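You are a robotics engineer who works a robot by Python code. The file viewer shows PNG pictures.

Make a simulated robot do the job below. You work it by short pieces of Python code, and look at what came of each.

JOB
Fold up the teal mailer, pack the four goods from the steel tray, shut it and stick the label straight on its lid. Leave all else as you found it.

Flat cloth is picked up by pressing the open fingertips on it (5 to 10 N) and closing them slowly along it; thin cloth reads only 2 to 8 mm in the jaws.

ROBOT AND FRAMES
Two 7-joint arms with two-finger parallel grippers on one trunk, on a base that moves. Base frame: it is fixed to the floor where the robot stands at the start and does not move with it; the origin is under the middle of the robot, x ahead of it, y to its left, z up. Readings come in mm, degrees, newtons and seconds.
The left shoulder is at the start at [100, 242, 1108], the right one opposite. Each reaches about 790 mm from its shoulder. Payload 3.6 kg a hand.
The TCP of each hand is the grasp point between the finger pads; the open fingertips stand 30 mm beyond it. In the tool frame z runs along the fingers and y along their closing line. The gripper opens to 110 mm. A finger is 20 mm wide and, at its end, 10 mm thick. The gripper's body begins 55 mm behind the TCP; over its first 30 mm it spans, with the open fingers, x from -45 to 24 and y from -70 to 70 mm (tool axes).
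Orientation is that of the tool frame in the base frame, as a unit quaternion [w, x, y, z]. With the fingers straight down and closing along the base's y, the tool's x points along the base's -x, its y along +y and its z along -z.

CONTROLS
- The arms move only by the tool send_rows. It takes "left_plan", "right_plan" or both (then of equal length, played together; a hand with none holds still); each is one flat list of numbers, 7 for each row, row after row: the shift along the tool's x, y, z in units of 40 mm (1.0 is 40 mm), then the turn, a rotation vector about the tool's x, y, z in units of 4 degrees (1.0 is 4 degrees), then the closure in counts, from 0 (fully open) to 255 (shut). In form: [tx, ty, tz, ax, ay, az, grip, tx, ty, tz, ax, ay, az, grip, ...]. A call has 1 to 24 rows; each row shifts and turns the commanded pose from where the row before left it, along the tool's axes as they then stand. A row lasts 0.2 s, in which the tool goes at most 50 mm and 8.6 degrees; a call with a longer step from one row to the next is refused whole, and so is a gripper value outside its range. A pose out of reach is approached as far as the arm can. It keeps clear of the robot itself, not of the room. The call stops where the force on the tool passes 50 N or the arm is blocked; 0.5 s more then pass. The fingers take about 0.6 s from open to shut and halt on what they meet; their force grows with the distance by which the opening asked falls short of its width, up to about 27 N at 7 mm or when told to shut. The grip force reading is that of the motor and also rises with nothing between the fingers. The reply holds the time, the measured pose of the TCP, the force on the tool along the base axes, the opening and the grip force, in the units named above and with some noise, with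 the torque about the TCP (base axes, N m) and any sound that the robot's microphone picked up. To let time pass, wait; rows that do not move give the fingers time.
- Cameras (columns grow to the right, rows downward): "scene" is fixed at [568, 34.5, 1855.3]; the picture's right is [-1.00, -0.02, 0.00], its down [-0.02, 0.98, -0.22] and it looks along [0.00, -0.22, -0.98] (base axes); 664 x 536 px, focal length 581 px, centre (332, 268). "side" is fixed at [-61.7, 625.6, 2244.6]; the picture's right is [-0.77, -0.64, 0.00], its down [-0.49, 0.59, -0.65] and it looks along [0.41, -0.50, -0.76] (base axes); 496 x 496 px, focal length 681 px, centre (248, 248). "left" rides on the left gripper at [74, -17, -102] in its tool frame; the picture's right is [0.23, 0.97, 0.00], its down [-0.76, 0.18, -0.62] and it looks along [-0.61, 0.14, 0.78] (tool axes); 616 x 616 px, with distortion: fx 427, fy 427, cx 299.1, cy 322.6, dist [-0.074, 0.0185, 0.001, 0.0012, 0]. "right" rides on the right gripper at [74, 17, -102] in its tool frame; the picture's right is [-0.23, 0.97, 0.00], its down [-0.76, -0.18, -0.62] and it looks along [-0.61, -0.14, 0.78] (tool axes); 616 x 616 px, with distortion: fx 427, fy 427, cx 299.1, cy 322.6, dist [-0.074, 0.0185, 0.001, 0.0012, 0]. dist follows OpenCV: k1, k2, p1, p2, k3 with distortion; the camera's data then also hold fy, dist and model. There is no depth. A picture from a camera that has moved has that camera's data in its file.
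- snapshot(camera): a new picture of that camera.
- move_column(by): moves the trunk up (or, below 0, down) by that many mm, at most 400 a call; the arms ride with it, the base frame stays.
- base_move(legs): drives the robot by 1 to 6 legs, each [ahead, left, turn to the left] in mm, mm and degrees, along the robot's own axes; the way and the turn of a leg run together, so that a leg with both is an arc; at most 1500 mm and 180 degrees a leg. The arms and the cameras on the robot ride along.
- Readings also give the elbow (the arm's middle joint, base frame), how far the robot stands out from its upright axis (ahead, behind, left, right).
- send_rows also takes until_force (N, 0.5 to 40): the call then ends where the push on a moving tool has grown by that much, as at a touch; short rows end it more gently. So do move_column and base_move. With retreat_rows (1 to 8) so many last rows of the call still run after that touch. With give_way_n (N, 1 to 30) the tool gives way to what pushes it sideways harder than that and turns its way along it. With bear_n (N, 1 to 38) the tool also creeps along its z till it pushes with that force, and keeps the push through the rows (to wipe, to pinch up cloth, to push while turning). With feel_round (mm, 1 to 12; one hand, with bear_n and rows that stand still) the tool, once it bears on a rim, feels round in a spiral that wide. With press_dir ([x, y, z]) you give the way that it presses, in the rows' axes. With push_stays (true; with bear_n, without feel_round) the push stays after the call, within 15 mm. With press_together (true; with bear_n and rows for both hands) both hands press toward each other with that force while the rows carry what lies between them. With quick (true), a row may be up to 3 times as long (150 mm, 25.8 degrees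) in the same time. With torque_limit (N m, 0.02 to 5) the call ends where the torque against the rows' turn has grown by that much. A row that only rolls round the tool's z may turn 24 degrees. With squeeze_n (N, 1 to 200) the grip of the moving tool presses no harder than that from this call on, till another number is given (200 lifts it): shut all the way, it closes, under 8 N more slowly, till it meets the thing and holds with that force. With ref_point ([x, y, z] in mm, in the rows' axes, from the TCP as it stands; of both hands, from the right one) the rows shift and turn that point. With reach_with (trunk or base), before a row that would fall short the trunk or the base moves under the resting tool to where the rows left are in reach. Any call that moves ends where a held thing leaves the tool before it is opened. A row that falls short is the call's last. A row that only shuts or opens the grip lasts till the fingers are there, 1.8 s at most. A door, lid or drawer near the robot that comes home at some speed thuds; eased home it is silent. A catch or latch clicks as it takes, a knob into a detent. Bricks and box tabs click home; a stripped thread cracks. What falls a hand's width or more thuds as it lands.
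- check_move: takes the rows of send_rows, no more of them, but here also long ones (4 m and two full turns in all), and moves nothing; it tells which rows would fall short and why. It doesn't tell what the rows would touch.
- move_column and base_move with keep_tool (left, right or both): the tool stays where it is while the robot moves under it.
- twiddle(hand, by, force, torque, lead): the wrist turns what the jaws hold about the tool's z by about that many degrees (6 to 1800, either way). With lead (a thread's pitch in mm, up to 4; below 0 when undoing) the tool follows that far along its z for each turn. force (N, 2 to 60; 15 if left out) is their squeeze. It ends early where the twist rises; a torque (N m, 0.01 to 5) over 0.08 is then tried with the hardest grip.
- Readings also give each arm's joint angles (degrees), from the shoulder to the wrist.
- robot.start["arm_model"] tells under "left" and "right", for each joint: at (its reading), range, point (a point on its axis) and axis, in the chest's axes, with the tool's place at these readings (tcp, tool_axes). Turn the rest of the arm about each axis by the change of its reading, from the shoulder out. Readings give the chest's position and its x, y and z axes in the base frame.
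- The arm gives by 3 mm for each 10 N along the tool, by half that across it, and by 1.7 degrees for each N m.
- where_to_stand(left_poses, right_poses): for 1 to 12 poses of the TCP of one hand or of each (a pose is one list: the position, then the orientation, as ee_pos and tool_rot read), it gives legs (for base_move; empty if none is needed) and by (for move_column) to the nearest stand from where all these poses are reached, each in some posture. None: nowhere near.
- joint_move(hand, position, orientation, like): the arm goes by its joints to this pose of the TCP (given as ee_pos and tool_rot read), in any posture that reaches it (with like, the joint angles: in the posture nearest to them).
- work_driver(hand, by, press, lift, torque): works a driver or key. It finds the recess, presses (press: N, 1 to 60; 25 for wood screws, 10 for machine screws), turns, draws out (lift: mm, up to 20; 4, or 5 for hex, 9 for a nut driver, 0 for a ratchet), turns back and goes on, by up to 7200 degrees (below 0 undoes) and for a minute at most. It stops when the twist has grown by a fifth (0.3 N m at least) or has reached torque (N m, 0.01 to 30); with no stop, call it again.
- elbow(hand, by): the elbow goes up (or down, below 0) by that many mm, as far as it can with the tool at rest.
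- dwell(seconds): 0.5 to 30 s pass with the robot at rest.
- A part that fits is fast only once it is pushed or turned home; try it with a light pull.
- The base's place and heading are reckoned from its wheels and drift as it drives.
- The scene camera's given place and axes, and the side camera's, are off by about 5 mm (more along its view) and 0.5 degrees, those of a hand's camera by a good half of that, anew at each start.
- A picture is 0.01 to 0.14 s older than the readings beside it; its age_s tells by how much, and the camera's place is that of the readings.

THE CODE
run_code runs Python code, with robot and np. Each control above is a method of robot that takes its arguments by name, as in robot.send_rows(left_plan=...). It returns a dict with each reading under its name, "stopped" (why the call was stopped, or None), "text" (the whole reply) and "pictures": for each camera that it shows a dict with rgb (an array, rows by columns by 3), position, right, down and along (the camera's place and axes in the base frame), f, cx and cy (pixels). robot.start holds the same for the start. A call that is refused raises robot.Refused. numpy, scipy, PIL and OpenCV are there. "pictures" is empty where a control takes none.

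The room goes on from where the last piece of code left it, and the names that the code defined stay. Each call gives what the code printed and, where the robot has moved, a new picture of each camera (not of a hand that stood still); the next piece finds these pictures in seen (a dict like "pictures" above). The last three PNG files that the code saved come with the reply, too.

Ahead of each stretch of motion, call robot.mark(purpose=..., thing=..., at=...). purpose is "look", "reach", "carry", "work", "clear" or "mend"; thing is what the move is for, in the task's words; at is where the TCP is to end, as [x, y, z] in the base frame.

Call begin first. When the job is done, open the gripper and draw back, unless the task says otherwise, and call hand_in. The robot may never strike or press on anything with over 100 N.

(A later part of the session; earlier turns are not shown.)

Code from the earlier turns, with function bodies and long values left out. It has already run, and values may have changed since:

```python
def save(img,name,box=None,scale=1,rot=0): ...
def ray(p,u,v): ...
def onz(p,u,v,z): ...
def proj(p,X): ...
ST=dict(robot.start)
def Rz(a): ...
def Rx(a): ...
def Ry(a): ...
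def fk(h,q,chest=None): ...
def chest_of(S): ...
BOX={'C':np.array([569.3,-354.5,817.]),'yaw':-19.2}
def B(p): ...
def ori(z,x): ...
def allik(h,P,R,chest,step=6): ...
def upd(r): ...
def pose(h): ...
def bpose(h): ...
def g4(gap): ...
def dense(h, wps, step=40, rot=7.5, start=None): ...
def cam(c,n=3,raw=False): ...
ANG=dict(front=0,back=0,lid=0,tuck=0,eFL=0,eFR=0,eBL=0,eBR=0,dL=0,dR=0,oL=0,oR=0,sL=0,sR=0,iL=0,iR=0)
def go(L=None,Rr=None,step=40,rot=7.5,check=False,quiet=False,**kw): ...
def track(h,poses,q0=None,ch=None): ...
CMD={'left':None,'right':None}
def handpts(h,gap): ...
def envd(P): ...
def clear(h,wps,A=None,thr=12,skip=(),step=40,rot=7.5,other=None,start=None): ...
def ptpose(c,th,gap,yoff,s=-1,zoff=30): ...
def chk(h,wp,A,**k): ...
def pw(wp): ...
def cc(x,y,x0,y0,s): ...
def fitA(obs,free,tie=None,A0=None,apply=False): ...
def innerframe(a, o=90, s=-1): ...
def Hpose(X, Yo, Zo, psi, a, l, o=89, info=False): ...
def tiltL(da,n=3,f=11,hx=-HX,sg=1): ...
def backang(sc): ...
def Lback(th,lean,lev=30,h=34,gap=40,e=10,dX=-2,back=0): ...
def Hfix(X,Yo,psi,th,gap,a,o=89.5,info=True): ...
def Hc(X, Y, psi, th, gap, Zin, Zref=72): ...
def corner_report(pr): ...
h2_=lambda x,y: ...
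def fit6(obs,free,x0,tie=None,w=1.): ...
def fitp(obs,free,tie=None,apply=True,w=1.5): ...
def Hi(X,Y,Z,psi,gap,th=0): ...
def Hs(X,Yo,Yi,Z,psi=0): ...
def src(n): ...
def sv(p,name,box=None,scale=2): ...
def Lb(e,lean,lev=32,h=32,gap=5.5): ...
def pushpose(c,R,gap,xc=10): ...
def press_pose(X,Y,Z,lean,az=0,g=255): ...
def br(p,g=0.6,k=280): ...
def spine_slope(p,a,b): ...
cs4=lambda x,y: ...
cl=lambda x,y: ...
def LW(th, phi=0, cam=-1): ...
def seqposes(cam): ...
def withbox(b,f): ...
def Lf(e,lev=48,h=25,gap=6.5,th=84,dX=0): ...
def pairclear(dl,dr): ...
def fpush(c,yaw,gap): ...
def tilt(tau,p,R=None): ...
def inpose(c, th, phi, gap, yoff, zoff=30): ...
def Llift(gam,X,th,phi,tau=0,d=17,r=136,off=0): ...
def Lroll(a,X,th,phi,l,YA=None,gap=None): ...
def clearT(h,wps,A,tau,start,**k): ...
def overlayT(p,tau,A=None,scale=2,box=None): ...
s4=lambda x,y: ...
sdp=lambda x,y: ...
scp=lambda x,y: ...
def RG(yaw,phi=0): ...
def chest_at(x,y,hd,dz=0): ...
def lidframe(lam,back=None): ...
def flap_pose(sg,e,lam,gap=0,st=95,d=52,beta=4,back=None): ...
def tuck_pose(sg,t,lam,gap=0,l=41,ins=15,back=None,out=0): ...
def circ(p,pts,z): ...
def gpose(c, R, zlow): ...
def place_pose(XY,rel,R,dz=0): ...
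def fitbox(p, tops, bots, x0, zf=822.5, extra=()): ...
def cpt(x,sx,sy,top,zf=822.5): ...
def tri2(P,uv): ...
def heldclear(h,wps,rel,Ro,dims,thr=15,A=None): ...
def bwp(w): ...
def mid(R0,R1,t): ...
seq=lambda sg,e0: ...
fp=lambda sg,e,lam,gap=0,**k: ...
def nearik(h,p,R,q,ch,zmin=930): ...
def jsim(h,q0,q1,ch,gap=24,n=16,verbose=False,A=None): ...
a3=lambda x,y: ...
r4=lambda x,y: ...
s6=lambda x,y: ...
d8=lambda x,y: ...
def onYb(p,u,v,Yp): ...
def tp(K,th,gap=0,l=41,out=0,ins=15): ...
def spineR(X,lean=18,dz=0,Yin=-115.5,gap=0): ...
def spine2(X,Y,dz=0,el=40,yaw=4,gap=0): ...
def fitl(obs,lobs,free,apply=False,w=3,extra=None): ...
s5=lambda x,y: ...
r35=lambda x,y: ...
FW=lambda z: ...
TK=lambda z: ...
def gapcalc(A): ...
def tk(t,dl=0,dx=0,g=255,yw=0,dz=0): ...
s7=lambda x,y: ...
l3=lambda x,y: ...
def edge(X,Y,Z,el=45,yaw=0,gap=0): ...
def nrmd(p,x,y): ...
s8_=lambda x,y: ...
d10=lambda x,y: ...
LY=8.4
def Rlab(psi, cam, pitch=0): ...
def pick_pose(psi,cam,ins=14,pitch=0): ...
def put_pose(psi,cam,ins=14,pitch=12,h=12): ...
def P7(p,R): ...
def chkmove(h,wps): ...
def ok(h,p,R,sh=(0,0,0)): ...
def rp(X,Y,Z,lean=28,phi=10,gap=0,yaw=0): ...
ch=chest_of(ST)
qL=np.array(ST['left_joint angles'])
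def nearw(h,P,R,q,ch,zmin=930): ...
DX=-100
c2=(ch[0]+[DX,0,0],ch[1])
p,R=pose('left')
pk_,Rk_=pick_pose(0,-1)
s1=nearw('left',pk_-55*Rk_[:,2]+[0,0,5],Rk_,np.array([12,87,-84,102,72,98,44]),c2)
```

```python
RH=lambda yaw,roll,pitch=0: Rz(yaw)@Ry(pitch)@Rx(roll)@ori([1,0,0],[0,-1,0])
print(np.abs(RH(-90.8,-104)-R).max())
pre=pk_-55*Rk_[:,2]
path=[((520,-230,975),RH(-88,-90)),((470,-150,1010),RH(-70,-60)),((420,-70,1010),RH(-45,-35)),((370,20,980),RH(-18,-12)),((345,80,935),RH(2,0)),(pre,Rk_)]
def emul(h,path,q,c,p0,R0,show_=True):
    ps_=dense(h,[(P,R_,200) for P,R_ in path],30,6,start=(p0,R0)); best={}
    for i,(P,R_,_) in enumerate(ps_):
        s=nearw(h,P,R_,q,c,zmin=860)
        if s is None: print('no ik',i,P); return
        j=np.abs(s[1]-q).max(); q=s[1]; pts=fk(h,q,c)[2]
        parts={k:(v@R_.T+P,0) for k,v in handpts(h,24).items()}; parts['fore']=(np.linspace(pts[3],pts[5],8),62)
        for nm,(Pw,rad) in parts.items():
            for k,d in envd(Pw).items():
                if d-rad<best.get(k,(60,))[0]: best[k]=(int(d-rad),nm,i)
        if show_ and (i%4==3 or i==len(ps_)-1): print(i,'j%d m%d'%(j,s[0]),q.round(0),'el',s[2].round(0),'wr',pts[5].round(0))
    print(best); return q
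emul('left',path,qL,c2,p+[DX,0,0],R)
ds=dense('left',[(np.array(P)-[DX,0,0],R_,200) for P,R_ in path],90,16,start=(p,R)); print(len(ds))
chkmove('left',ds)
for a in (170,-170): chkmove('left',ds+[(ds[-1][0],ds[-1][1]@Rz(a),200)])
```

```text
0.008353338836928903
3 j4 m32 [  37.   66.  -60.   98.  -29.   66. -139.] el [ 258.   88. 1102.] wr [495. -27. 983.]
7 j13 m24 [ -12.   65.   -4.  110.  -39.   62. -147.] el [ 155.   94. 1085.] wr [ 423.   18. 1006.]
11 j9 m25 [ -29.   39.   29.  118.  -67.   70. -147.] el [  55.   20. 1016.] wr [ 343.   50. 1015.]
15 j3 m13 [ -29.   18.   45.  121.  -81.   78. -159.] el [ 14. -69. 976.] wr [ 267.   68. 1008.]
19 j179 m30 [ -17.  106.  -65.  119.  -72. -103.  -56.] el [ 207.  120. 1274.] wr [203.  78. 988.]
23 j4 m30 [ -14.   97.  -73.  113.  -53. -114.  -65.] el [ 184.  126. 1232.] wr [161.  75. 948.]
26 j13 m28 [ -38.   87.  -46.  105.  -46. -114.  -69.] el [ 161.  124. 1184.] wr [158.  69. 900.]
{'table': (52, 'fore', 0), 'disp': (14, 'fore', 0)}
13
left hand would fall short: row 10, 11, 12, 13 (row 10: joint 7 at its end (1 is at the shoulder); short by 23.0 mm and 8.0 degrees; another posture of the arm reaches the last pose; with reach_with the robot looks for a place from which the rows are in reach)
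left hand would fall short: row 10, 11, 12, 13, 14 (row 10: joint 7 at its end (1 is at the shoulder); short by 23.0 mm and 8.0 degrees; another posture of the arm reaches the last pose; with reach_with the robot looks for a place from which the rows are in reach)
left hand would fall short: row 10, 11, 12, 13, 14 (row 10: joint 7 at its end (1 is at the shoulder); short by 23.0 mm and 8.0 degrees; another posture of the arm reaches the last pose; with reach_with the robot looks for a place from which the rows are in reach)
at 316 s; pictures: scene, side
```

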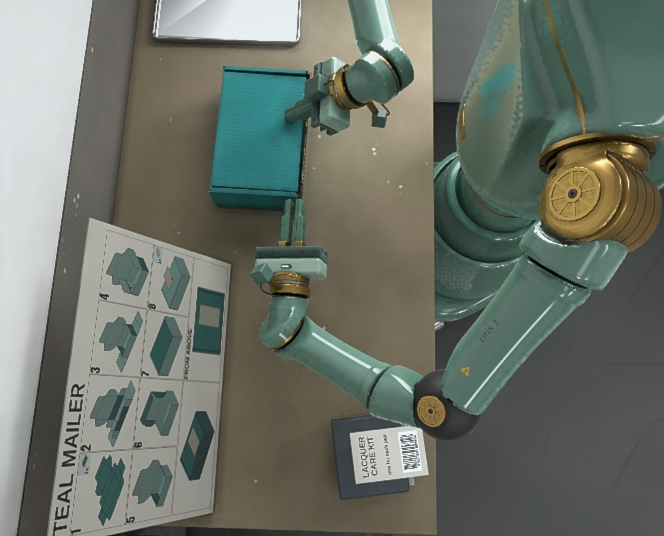

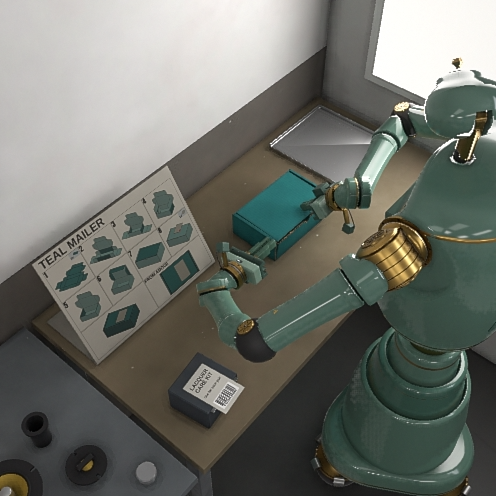

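```python
pk_,Rk_=pick_pose(0,1); pu_,Ru_=put_pose(0,1); pre=pk_-55*Rk_[:,2]
print(np.abs(RH(LY,-180)-Rk_).max())
path=[((520,-230,985),RH(-86,-112)),((470,-150,1015),RH(-66,-128)),((415,-70,1005),RH(-42,-146)),((365,20,965),RH(-16,-165)),((340,80,920),RH(3,-177)),(pre,Rk_)]
q=emul('left',path,qL,c2,p+[DX,0,0],R)
ds=dense('left',[(np.array(P)-[DX,0,0],R_,200) for P,R_ in path+[(pk_,Rk_)]],90,16,start=(p,R)); print(len(ds))
chkmove('left',ds)
for a in (170,-170): chkmove('left',ds+[(ds[-1][0],ds[-1][1]@Rz(a),200)])
path2=[(pk_,Rk_),(pk_+[-5,0,60],Rk_),((490,60,990),Rz(-5)@Rk_),((590,-70,1000),mid(Rk_,Ru_,.6)),((630,-250,1000),Ru_),(pu_+[0,0,90],Ru_),(pu_,Ru_)]
q2=emul('left',path2,q,c2,pre,Rk_)
chkmove('left',ds+dense('left',[(np.array(P)-[DX,0,0],R_,200) for P,R_ in path2[1:-1]],120,16,start=(ds[-1][0],ds[-1][1])))
```

```text
1.2246467991473532e-16
3 j4 m42 [  41.   70.  -66.  102.  -20.   62. -113.] el [ 255.   96. 1120.] wr [484. -26. 989.]
7 j53 m30 [ -16.   88.  -20.  115.    5.   55. -120.] el [ 189.  124. 1195.] wr [ 393.   24. 1015.]
11 j7 m23 [  -6.  104.  -54.  121.   35.   75. -149.] el [ 199.  121. 1269.] wr [ 296.   52. 1005.]
15 j7 m22 [  18.  102.  -89.  119.   40.   86. -149.] el [ 165.  124. 1259.] wr [224.  67. 981.]
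19 j6 m22 [  23.   98. -105.  114.   47.  102. -149.] el [ 159.  126. 1237.] wr [172.  72. 952.]
23 j155 m24 [-41.   8.  45. 107. -43.  42. -37.] el [ -45. -119. 1002.] wr [154.  70. 910.]
24 j1 m26 [-39.   8.  45. 105. -42.  41. -37.] el [ -37. -121.  995.] wr [159.  69. 899.]
{'table': (55, 'fore', 0), 'disp': (16, 'fore', 0)}
12
every row is in reach
left hand would fall short: row 13 (row 13: joint 7 at its end (1 is at the shoulder); short by 1.0 mm and 11.0 degrees; another posture of the arm reaches the last pose; with reach_with the robot looks for a place from which the rows are in reach)
every row is in reach
3 j3 m28 [-37.  15.  43. 111. -45.  28. -23.] el [-23. -86. 995.] wr [210.  77. 939.]
7 j7 m29 [-36.  26.  35. 118. -47.  10.  -7.] el [   2.  -30. 1008.] wr [277.  56. 982.]
11 j7 m30 [-27.  40.  17. 125. -20. -19. -18.] el [  64.   23. 1015.] wr [ 351.  -15. 1007.]
15 j4 m30 [ -6.  43.  -7. 127.  -9. -43. -20.] el [149.  22. 990.] wr [ 408. -104. 1026.]
19 j4 m30 [  7.  26. -19. 126.  -5. -56. -33.] el [197. -61. 938.] wr [ 432. -199. 1035.]
23 j5 m30 [ 14.  10. -31. 120. -14. -65. -33.] el [ 233. -146.  919.] wr [ 444. -304. 1040.]
27 j7 m25 [ 25.   2. -49. 108. -21. -79. -15.] el [ 286. -199.  933.] wr [ 443. -417. 1042.]
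31 j5 m27 [ 31.   5. -63.  90. -28. -78.   8.] el [ 308. -189.  943.] wr [ 442. -445.  953.]
{'disp': (0, 'f-', 0), 'table': (41, 'body', 1)}
left hand would fall short: row 20 (row 20: the arm would meet the other arm; short by 73.0 mm and 0.0 degrees; the last pose is in reach with the trunk moved by -100.0 mm; with reach_with the robot looks for a place from which the rows are in reach)
at 316 s; pictures: scene, side
```

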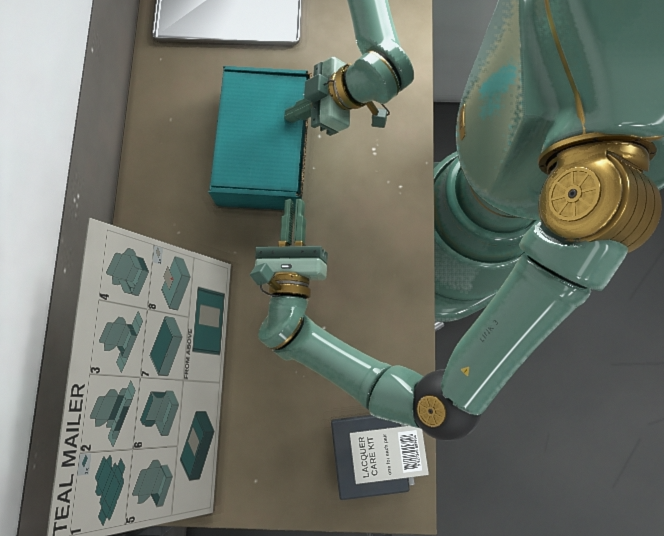

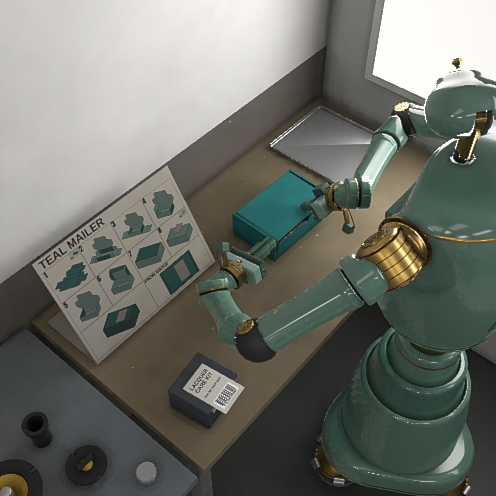

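```python
pb,Rb=bpose('right'); wp_=rp(105,-130,145,20,20)
wr=[bwp((pb+[0,0,18],Rb,255)),bwp((pb+[30,-25,52],mid(Rb,wp_[1],.25),255)),bwp(wp_)]
wl=[(p+[0,25,35],mid(R,path[0][1],.4),g4(12)),(np.array(path[0][0])+[100,0,0],path[0][1],g4(16))]
clear('right',wr,thr=25); clear('left',wl,thr=25); track('right',[(str(i),B(w[0]),Rz(-BOX['yaw'])@w[1]) for i,w in enumerate(wr)])
robot.mark(purpose='clear',thing="mailer's lid",at=[float(v) for v in wr[-1][0]])
r=go(L=wl,Rr=wr); print(ST['right_elbow'])
ps0=cam('scene',8); pd0=cam('side',8); pr=cam('right',5)
save(br(ps0,.6),'scene.png',box=(200,55,330,220),scale=7); save(br(pd0,.6),'side.png',box=(225,160,345,270),scale=8)
```

```text
right 8 rows; near: {'f+:lid': (15.8, 1), 'f-:lid': (15.9, 1)}
left 3 rows; near: {}
0 jump 3 m29 [  71   17  -97  119   60 -124  143] elbow [ 535. -736. 1086.]
1 jump 12 m30 [  75   25  -88  120   66 -111  130] elbow [ 534. -779. 1114.]
2 jump 53 m53 [ 72  31 -62  85  91 -88  76] elbow [ 521. -812. 1119.]
t 318.2 stopped: None
left Btcp [-78.4 198.1 159.3] tip [-76.1 168.2 159.4] z [ 0.08 -1.    0.  ] x [0.38 0.03 0.92] F [ 0.3 -0.1 -0.4] M [ 0.01 -0.02  0.01] gap 16.0 0.0 q [  45   64  -68   96  -26   66 -114]
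right Btcp [ 103.9 -132.4  177.5] tip [ 114.2 -122.8  151. ] z [ 0.34  0.32 -0.88] x [-0.94  0.12 -0.32] F [-0.2  0.4 -0.2] M [ 0.01 -0.01 -0.02] gap 0.0 19.8 q [ 80  34 -75  85  95 -79  76]
  > stops so far: 1, the hardest at 54 N
[525.4, -823.2, 1148.6]
at 318 s; pictures: scene, right, left, side, scene.png, side.png
```

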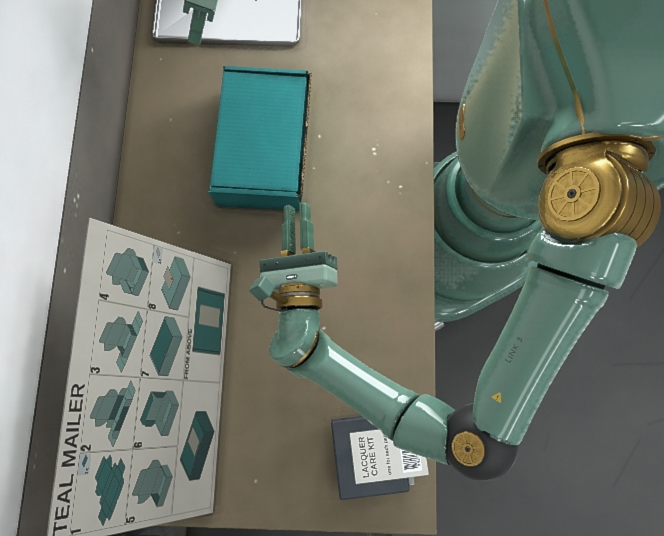

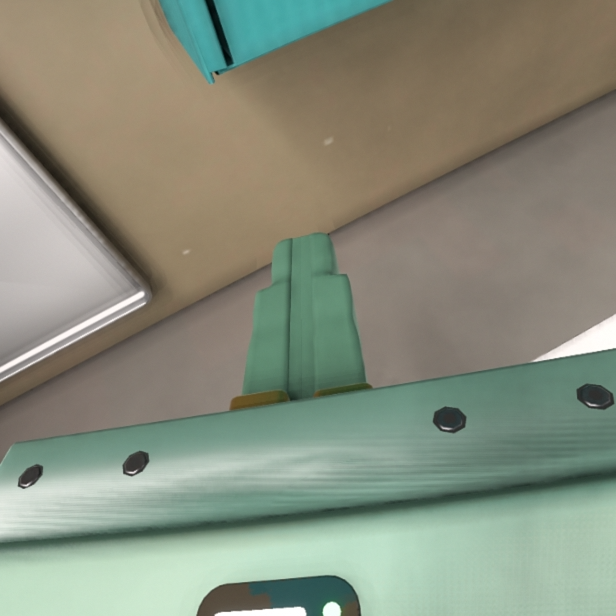

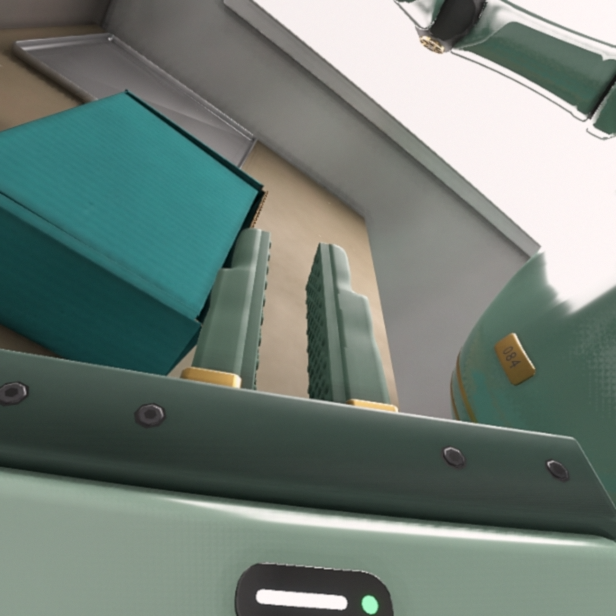

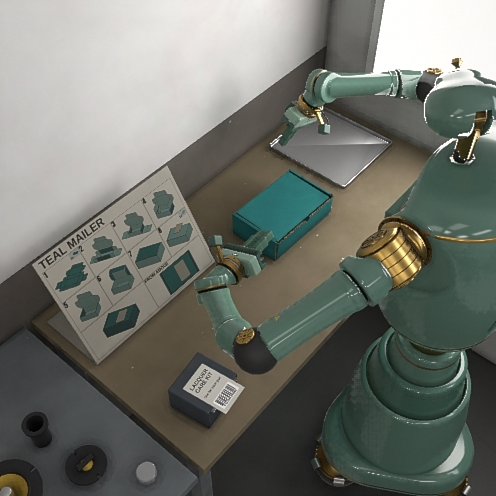

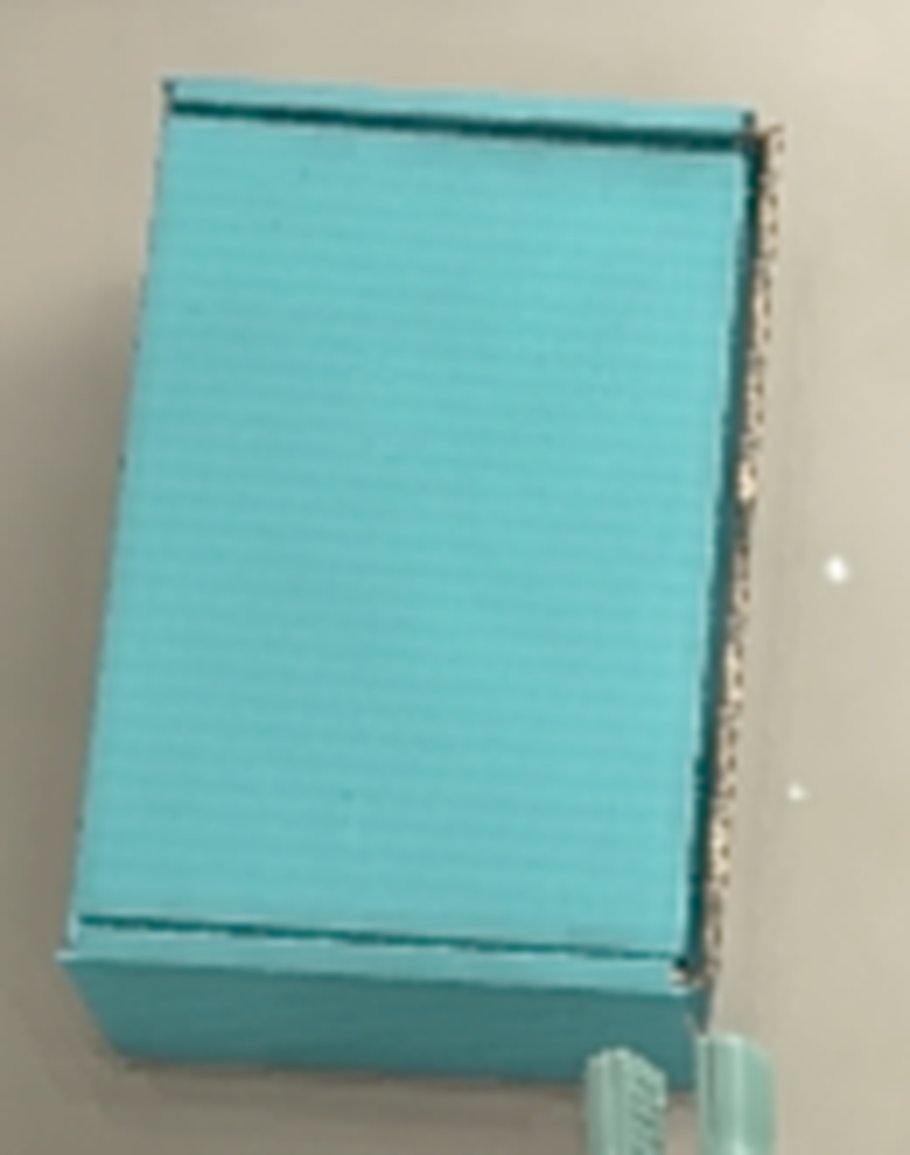

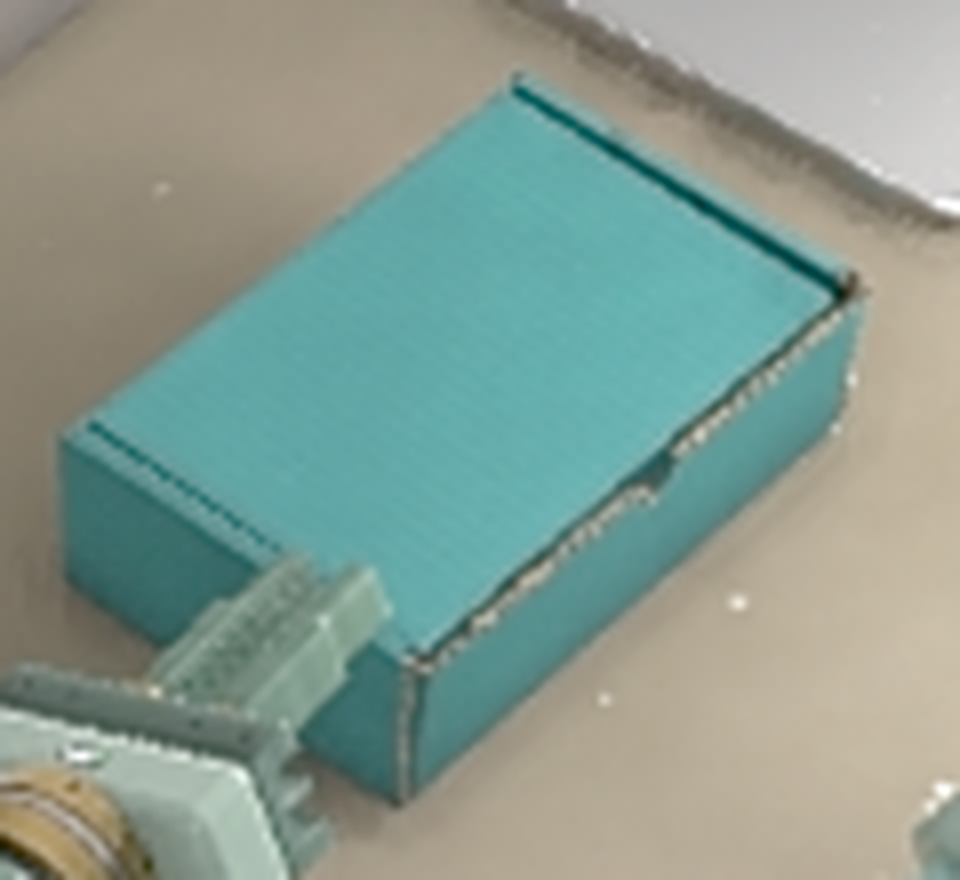

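```python
s7=lambda x,y: cc(x,y,200,55,7); d8=lambda x,y: cc(x,y,225,160,8)
oS=[(ps0,*s7(164,78),'oR',77,-194.3,-1),(ps0,*s7(57,957),'oL',77,194.3,-1),(ps0,*s7(120,1057),'oL',77,119.5,-1),(ps0,*s7(752,112),'oR',-75,-194.3,-1),(ps0,*s7(695,992),'oL',-75,194.3,-1),(ps0,*s7(746,157),'lid',299,-109.5,-1),(ps0,*s7(686,950),'lid',299,109.5,-1),
    (pd0,*d8(400,806),'oL',-77,119.5,-1),(pd0,*d8(520,72),'oR',77,-194.3,.5),(pd0,*d8(60,440),'oL',77,194.3,-1),(pd0,*d8(66,578),'oL',77,119.5,-1),(pd0,*d8(838,300),'lid',299,-109.5,-1)]
lS=[(ps0,*s7(770,200))+FW(.5),(ps0,*s7(716,900))+FW(.5),(ps0,*s7(155,160),'lid',(149.5,-100,-1),(149.5,100,-1)),(ps0,*s7(78,860),'lid',(149.5,-100,-1),(149.5,100,-1))]
C_old=BOX['C'].copy(); y_old=BOX['yaw']
fitl(oS,lS,['back','lid','front'],apply=True)
robot.mark(purpose='reach',thing='label',at=[float(v) for v in pk_])
r=upd(robot.base_move(legs=[[-100,0,0]])); CMD['left']=CMD['right']=None; print(r['stopped'],ST['robot x, y, heading'],pose('left')[0],ST['chest position'])
wl=[(np.array(P,float),R_,g4(22)) for P,R_ in path[1:]]
go(L=wl,check=True); clear('left',wl,thr=40)
```

```text
C [ 705.5 -431.9] yaw -2.06 {'back': 89.7, 'lid': 92.2, 'front': 84.4}
 res [ 0.5 -0.   1.6  0.3  1.  -0.7 -0.7 -0.4 -2.4  0.2 -1.   0.4 -1.3  0.1  0.2  0.2 -0.3  0.   0.2 -0.5  0.2  0.3 -1.1 -0.7] [-0.1  0.1  1.3  1. ]
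None [102.4, -425.5, -0.7] [ 523.1 -228.7  981.3] [143.7, -426.0, 1224.1]
17 rows: every row is in reach
left 17 rows; near: {'wrist:disp': (23.6, 1), 'f-:disp': (27.4, 17), 'f+:disp': (27.9, 17)}
at 320 s; pictures: scene, right, left, side
```

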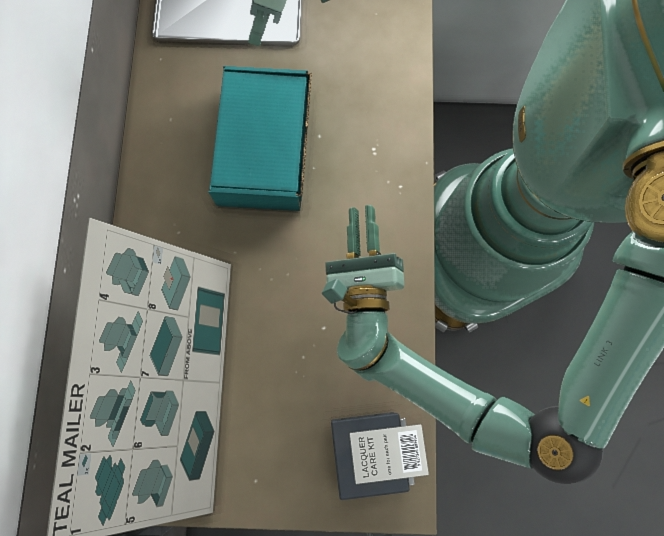

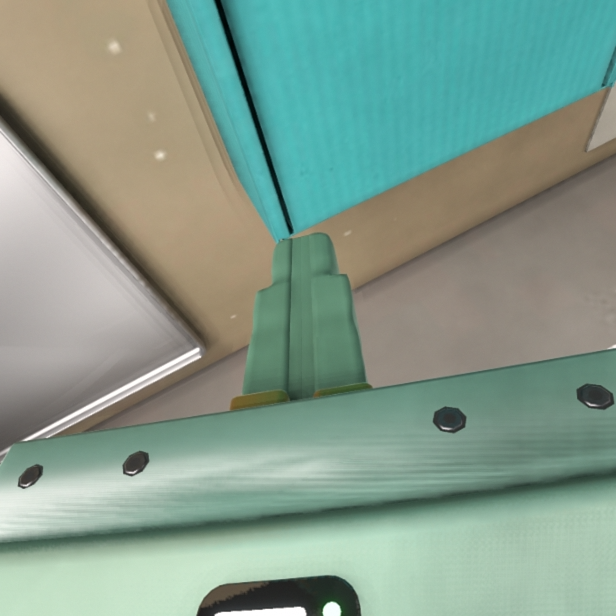

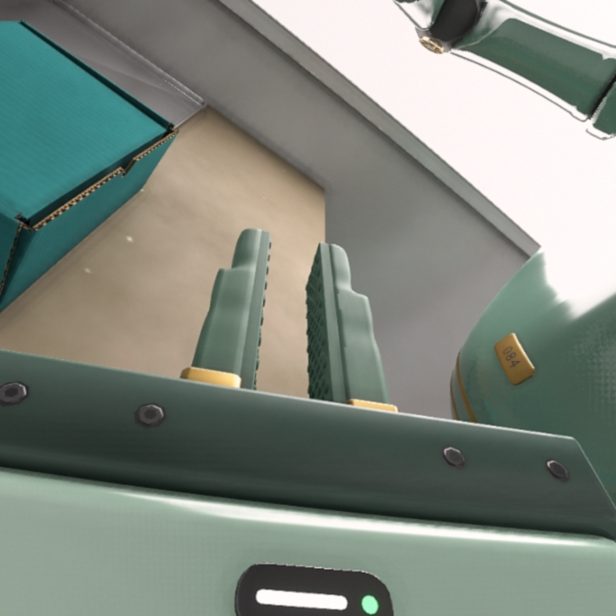

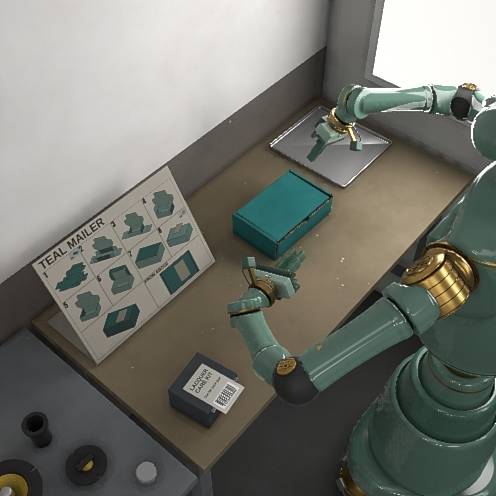

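```python
psL=cam('scene',8); pdL=cam('side',8)
r=go(L=wl); print(pose('left')[0]-pre,ST['left_elbow'])
pl=cam('left',5); save(pl['rgb'],'pl.png',scale=2)
ps=cam('scene',8); save(ps['rgb'],'scene.png',box=(320,390,520,520),scale=6)
```

```text
t 323.5 stopped: None
left Btcp [-376.   513.5   76. ] tip [-346.5  518.9   75.9] z [ 0.98  0.18 -0.  ] x [-0.18  0.98  0.  ] F [ 1.1  0.5 -0.2] M [-0.02  0.03  0.  ] gap 21.9 0.0 q [  12   88  -98  105   59  117 -146]
  > stops so far: 1, the hardest at 54 N
[ 1.64 -2.53 -2.2 ] [174.8, 124.4, 1183.7]
at 323 s; pictures: scene, left, side, pl.png, scene.png
```

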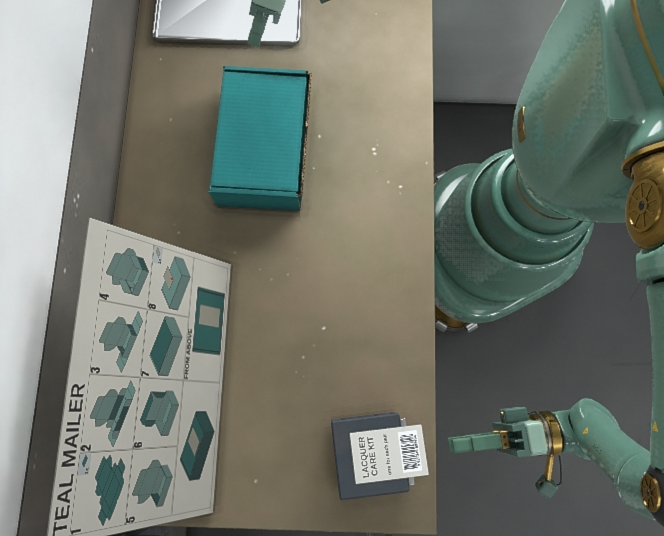

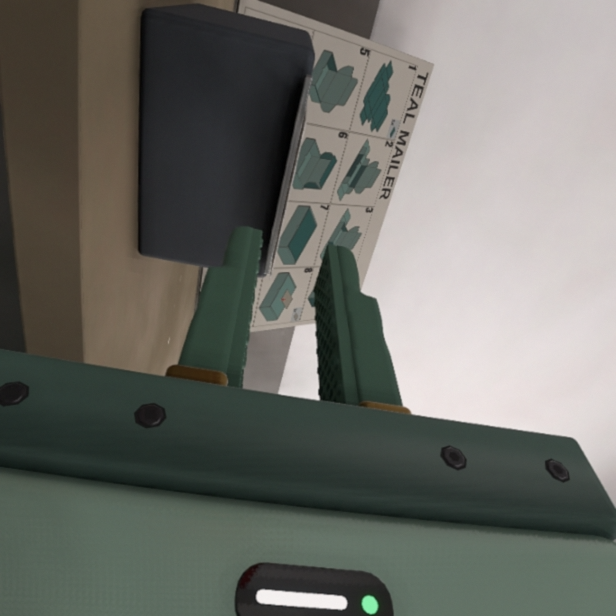

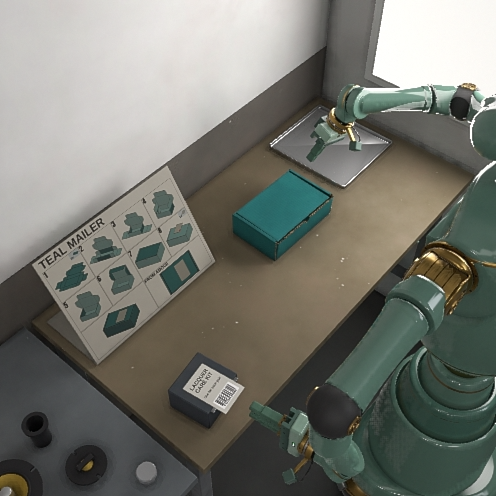

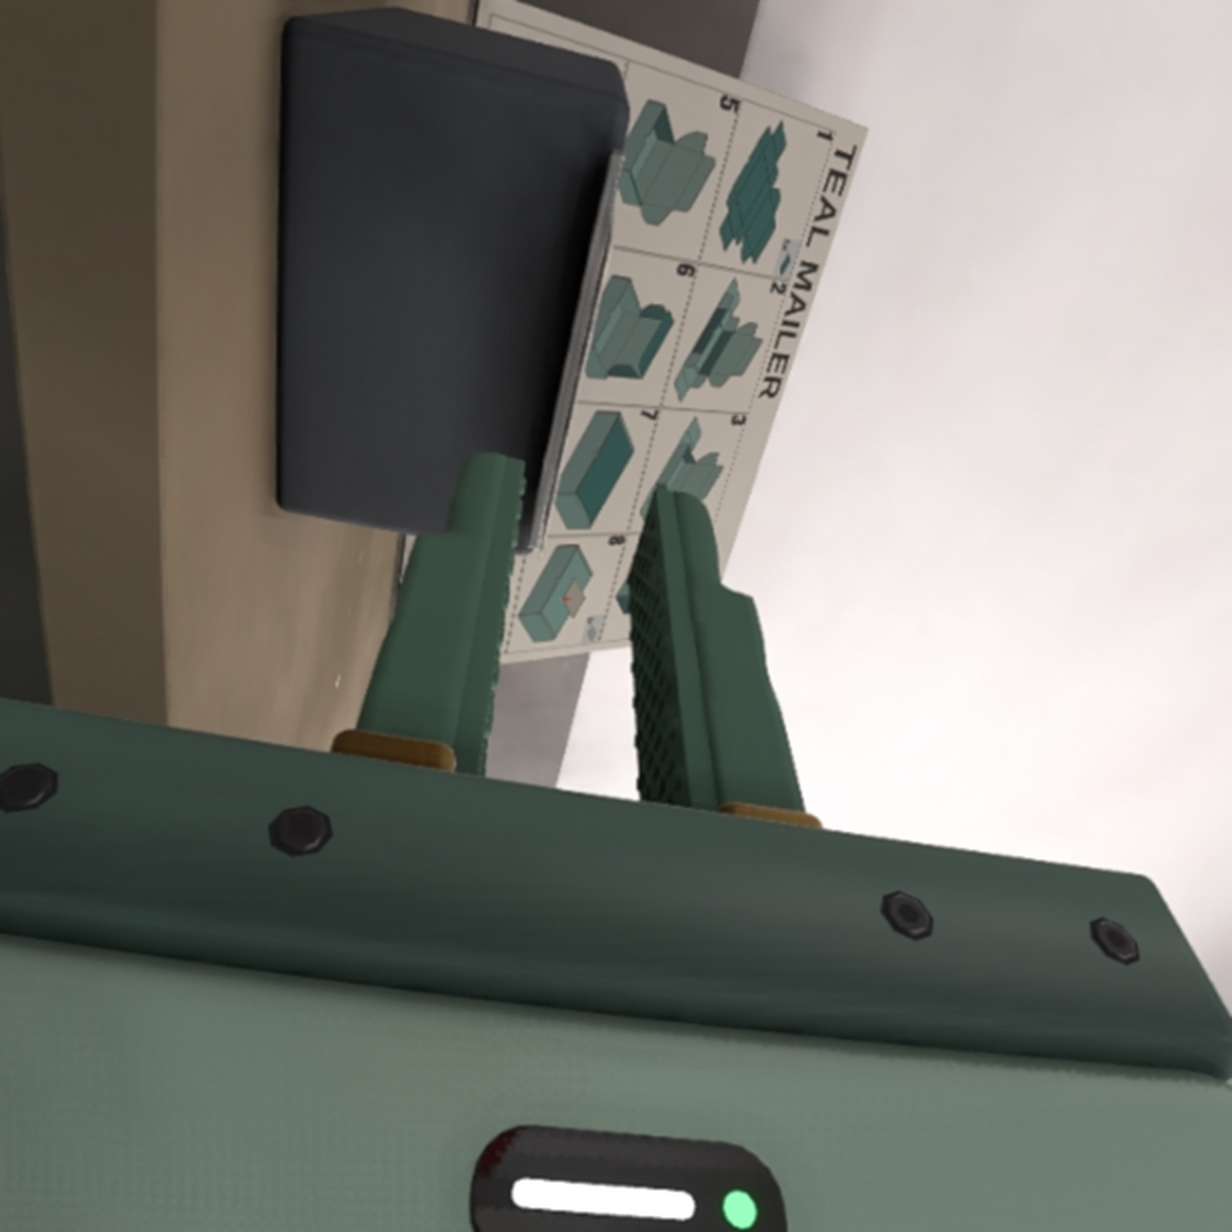

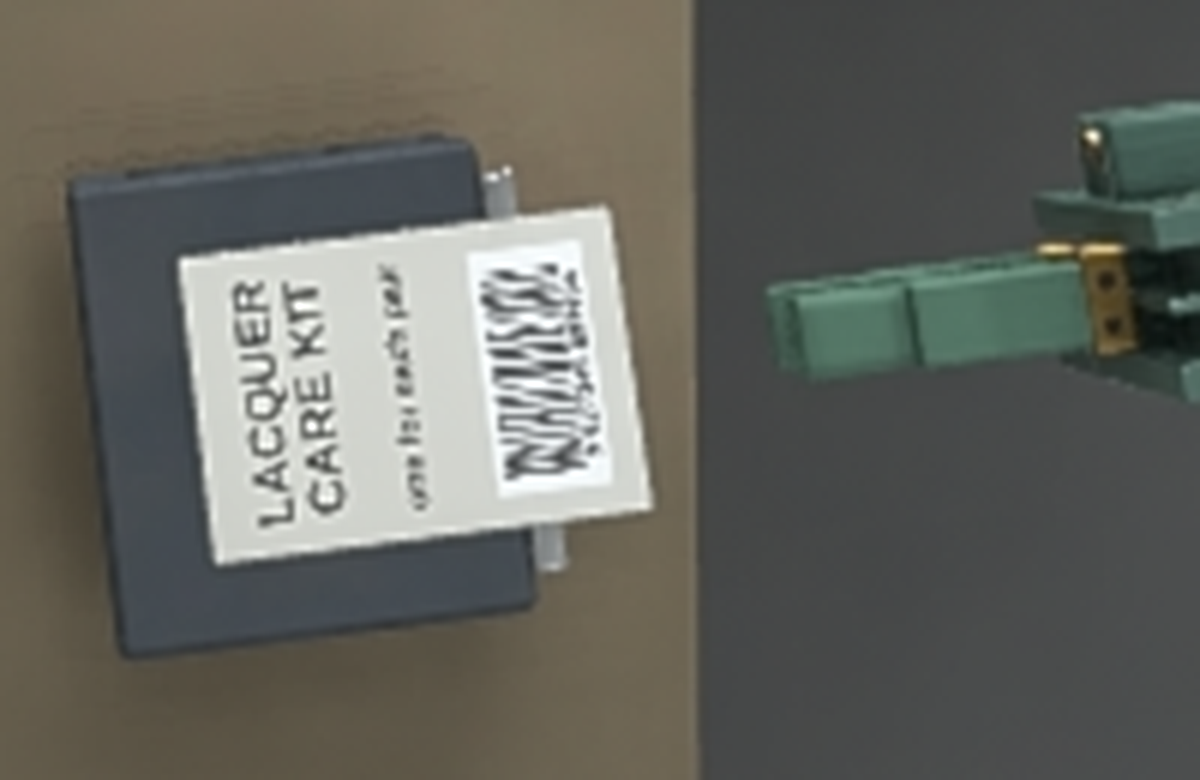

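```python
save(br(pl,.6),'pl.png',box=(245,60,335,290),scale=5.5)
s6=lambda x,y: cc(x,y,320,390,6)
for z in (897,900):
    Q=np.array([onz(ps,*s6(*a),z) for a in ((178,259),(217,565),(655,508),(609,205))]); print(Q.round(1))
print('bar',onz(ps,*s6(567,568),898),onz(ps,*s6(511,167),898))
p,R=pose('left'); g=ST['left_finger_gap']/2
for c in ((10,g+6,30),(-10,g+6,30),(10,g+10,22),(-10,g+10,22),(-10,-g,30),(10,-g,30)):
    print(c,((proj(ps,p+R@c)[0]-[320,390]+.5)*6).round(0))
```

```text
[[536.1  86.1 897. ]
 [524.6 162.4 897. ]
 [410.8 145.5 897. ]
 [422.   69.5 897. ]]
[[536.2  85.9 900. ]
 [524.7 162.  900. ]
 [411.2 145.2 900. ]
 [422.5  69.4 900. ]]
bar [433.91 160.74 898.  ] [448.11  60.32 898.  ]
(10, 16.95, 30) [798. 371.]
(-10, 16.95, 30) [785. 291.]
(10, 20.95, 22) [832. 369.]
(-10, 20.95, 22) [819. 288.]
(-10, -10.95, 30) [765. 284.]
(10, -10.95, 30) [777. 362.]
at 323 s; pictures: pl.png
```

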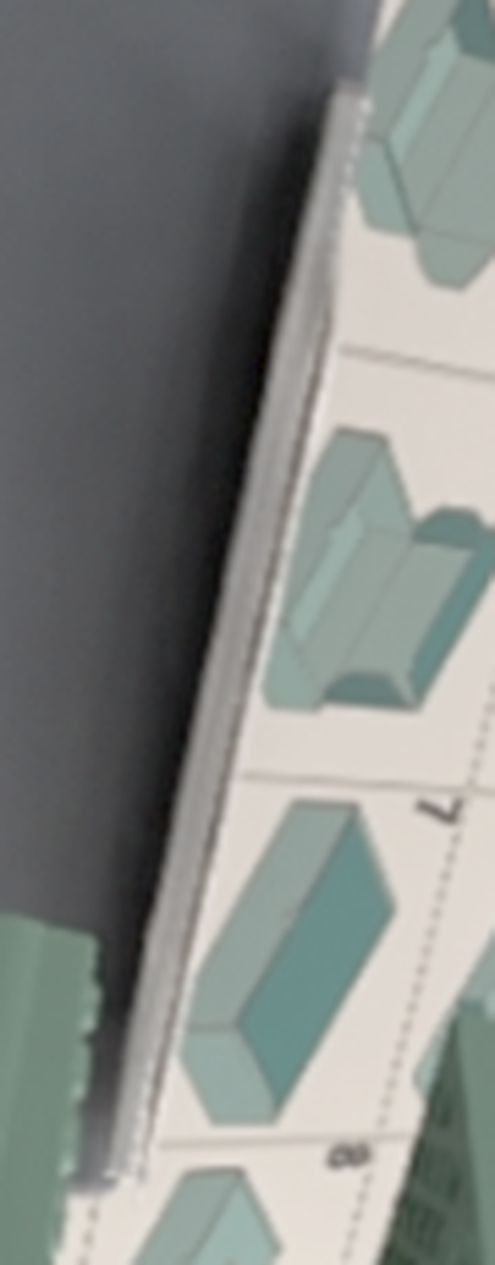

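```python
ax=Rz(LY)@[1,0,0]; LE=np.array([416.8+1,107.3-1.5,899.5])
for x,y in ((333,300),(270,590),(215,830),(140,1185)):
    o,d=ray(pl,*cc(x,y,245,60,5.5)); q=o+d*((LE-o)@ax)/(d@ax); print(q.round(1))
for x,y in ((348,80),(125,1180)):
    o,d=ray(pl,*cc(x,y,245,60,5.5)); q=o+d*((LE+24*ax-o)@ax)/(d@ax); print('bar',q.round(1))
print(pose('left')[0],pl['position'])
```

```text
[412.  145.2 896.1]
[415.  124.5 896.3]
[417.9 105.1 896.2]
[422.9  71.4 896.5]
bar [434.2 159.2 895.1]
bar [448.8  60.  896.5]
[348.1  94.7 897.3] [233.57 156.2  885.01]
at 323 s; pictures: none, as the robot has not moved
```

```python
LE[2]=895.2; pk_,Rk_=pick_pose(0,1,ins=14)
CMD['left']=None
r=go(L=[(pk_-22*Rk_[:,2],Rk_,g4(18)),(pk_,Rk_,g4(14))]); print(pose('left')[0]-pk_)
pl=cam('left',5); save(br(pl,.6),'pl.png',box=(200,60,400,400),scale=3.5)
ps=cam('scene',8); save(ps['rgb'],'scene.png',box=(320,390,520,520),scale=6)
```

```text
t 324.2 stopped: None
left Btcp [-324.   525.    77.7] tip [-294.5  530.5   78. ] z [0.98 0.18 0.01] x [-0.18  0.98  0.  ] F [-0.1  0.1 -0.7] M [-0.02 -0.    0.  ] gap 13.9 0.0 q [  17   88  -94  103   68  104 -139]
  > stops so far: 1, the hardest at 54 N
[-1.47  0.94  3.8 ]
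at 324 s; pictures: scene, left, side, pl.png, scene.png
```

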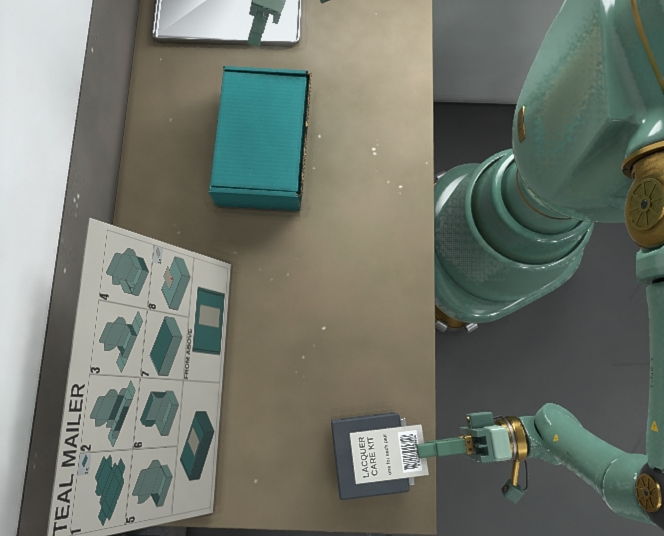

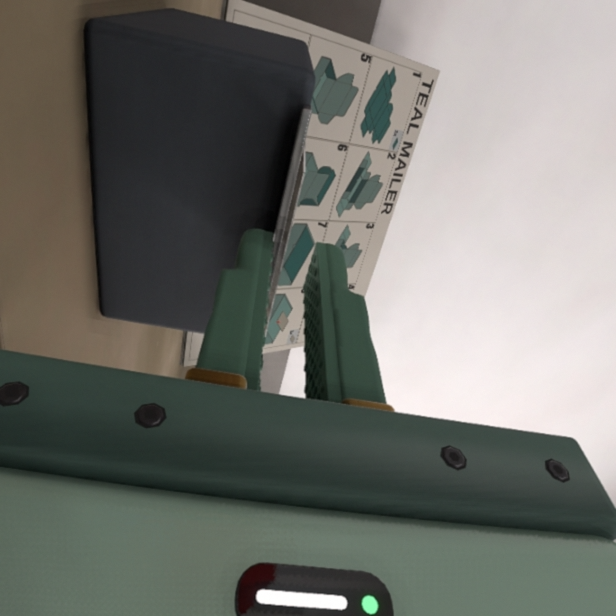

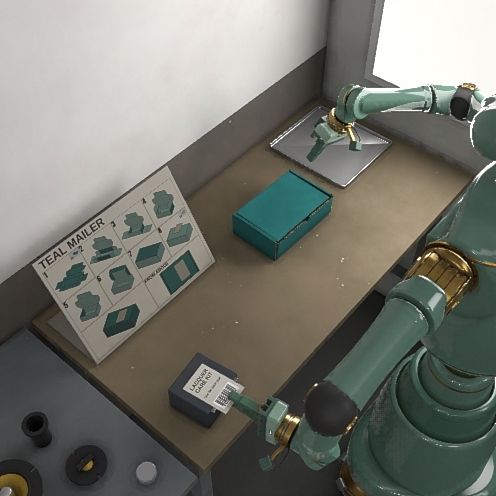

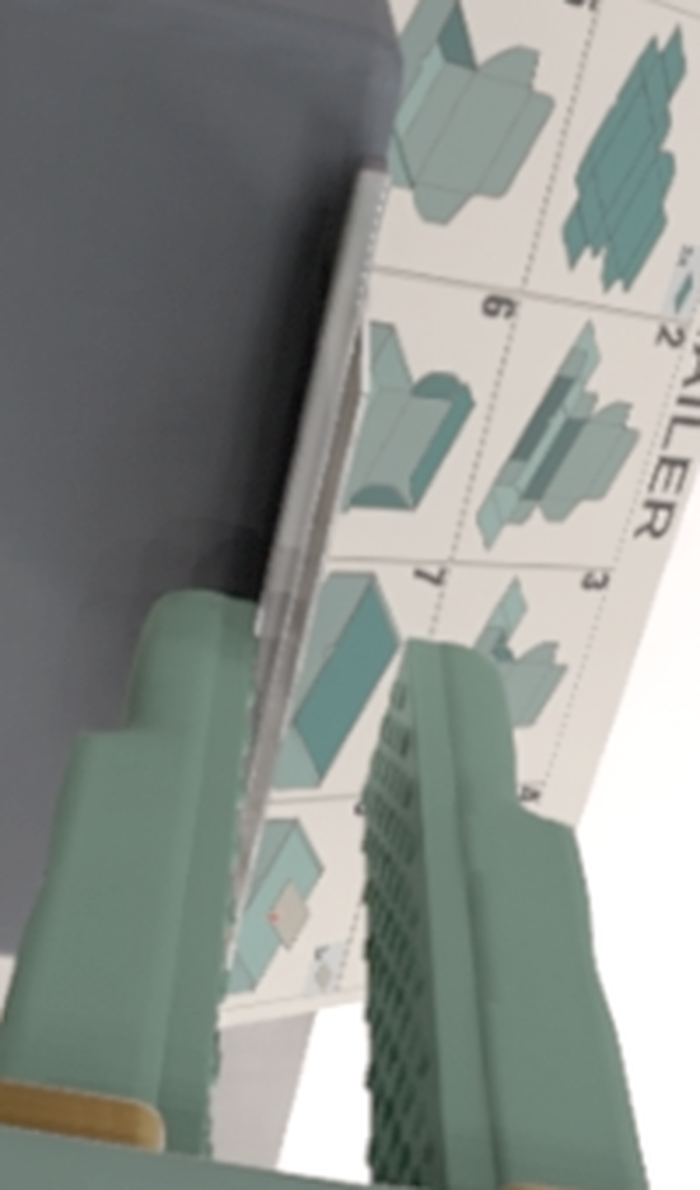

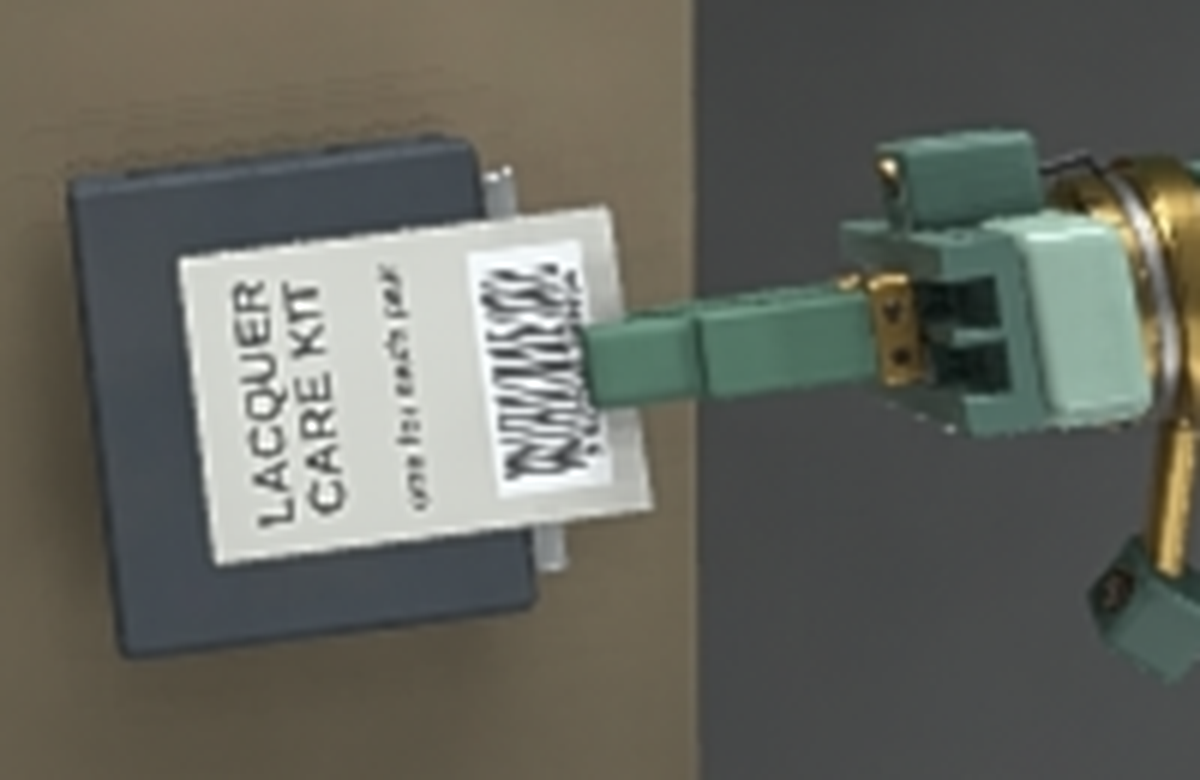

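```python
CMD['left']=None
pk2=pk_+1.5*Rk_[:,2]+[0,0,0.3]
r=go(L=[(pk2,Rk_,g4(10),1),(pk2,Rk_,255,2)]); print(pose('left')[0]-pk2)
pl=cam('left',5); save(br(pl,.6),'pl.png',box=(200,60,400,400),scale=3.5)
psG=cam('scene',8); save(psG['rgb'],'scene.png',box=(320,390,520,520),scale=6)
```

```text
t 325.1 stopped: None
left Btcp [-319.3  524.9   73.3] tip [-289.8  530.4   73.4] z [0.98 0.18 0.  ] x [-0.18  0.98 -0.  ] F [-0.9 -0.   2.7] M [ 0.07 -0.15 -0.01] gap 0.0 27.4 q [  17   87  -93  102   69  103 -138]
  > stops so far: 1, the hardest at 54 N
[ 1.74  0.42 -0.9 ]
at 325 s; pictures: scene, left, side, pl.png, scene.png
```

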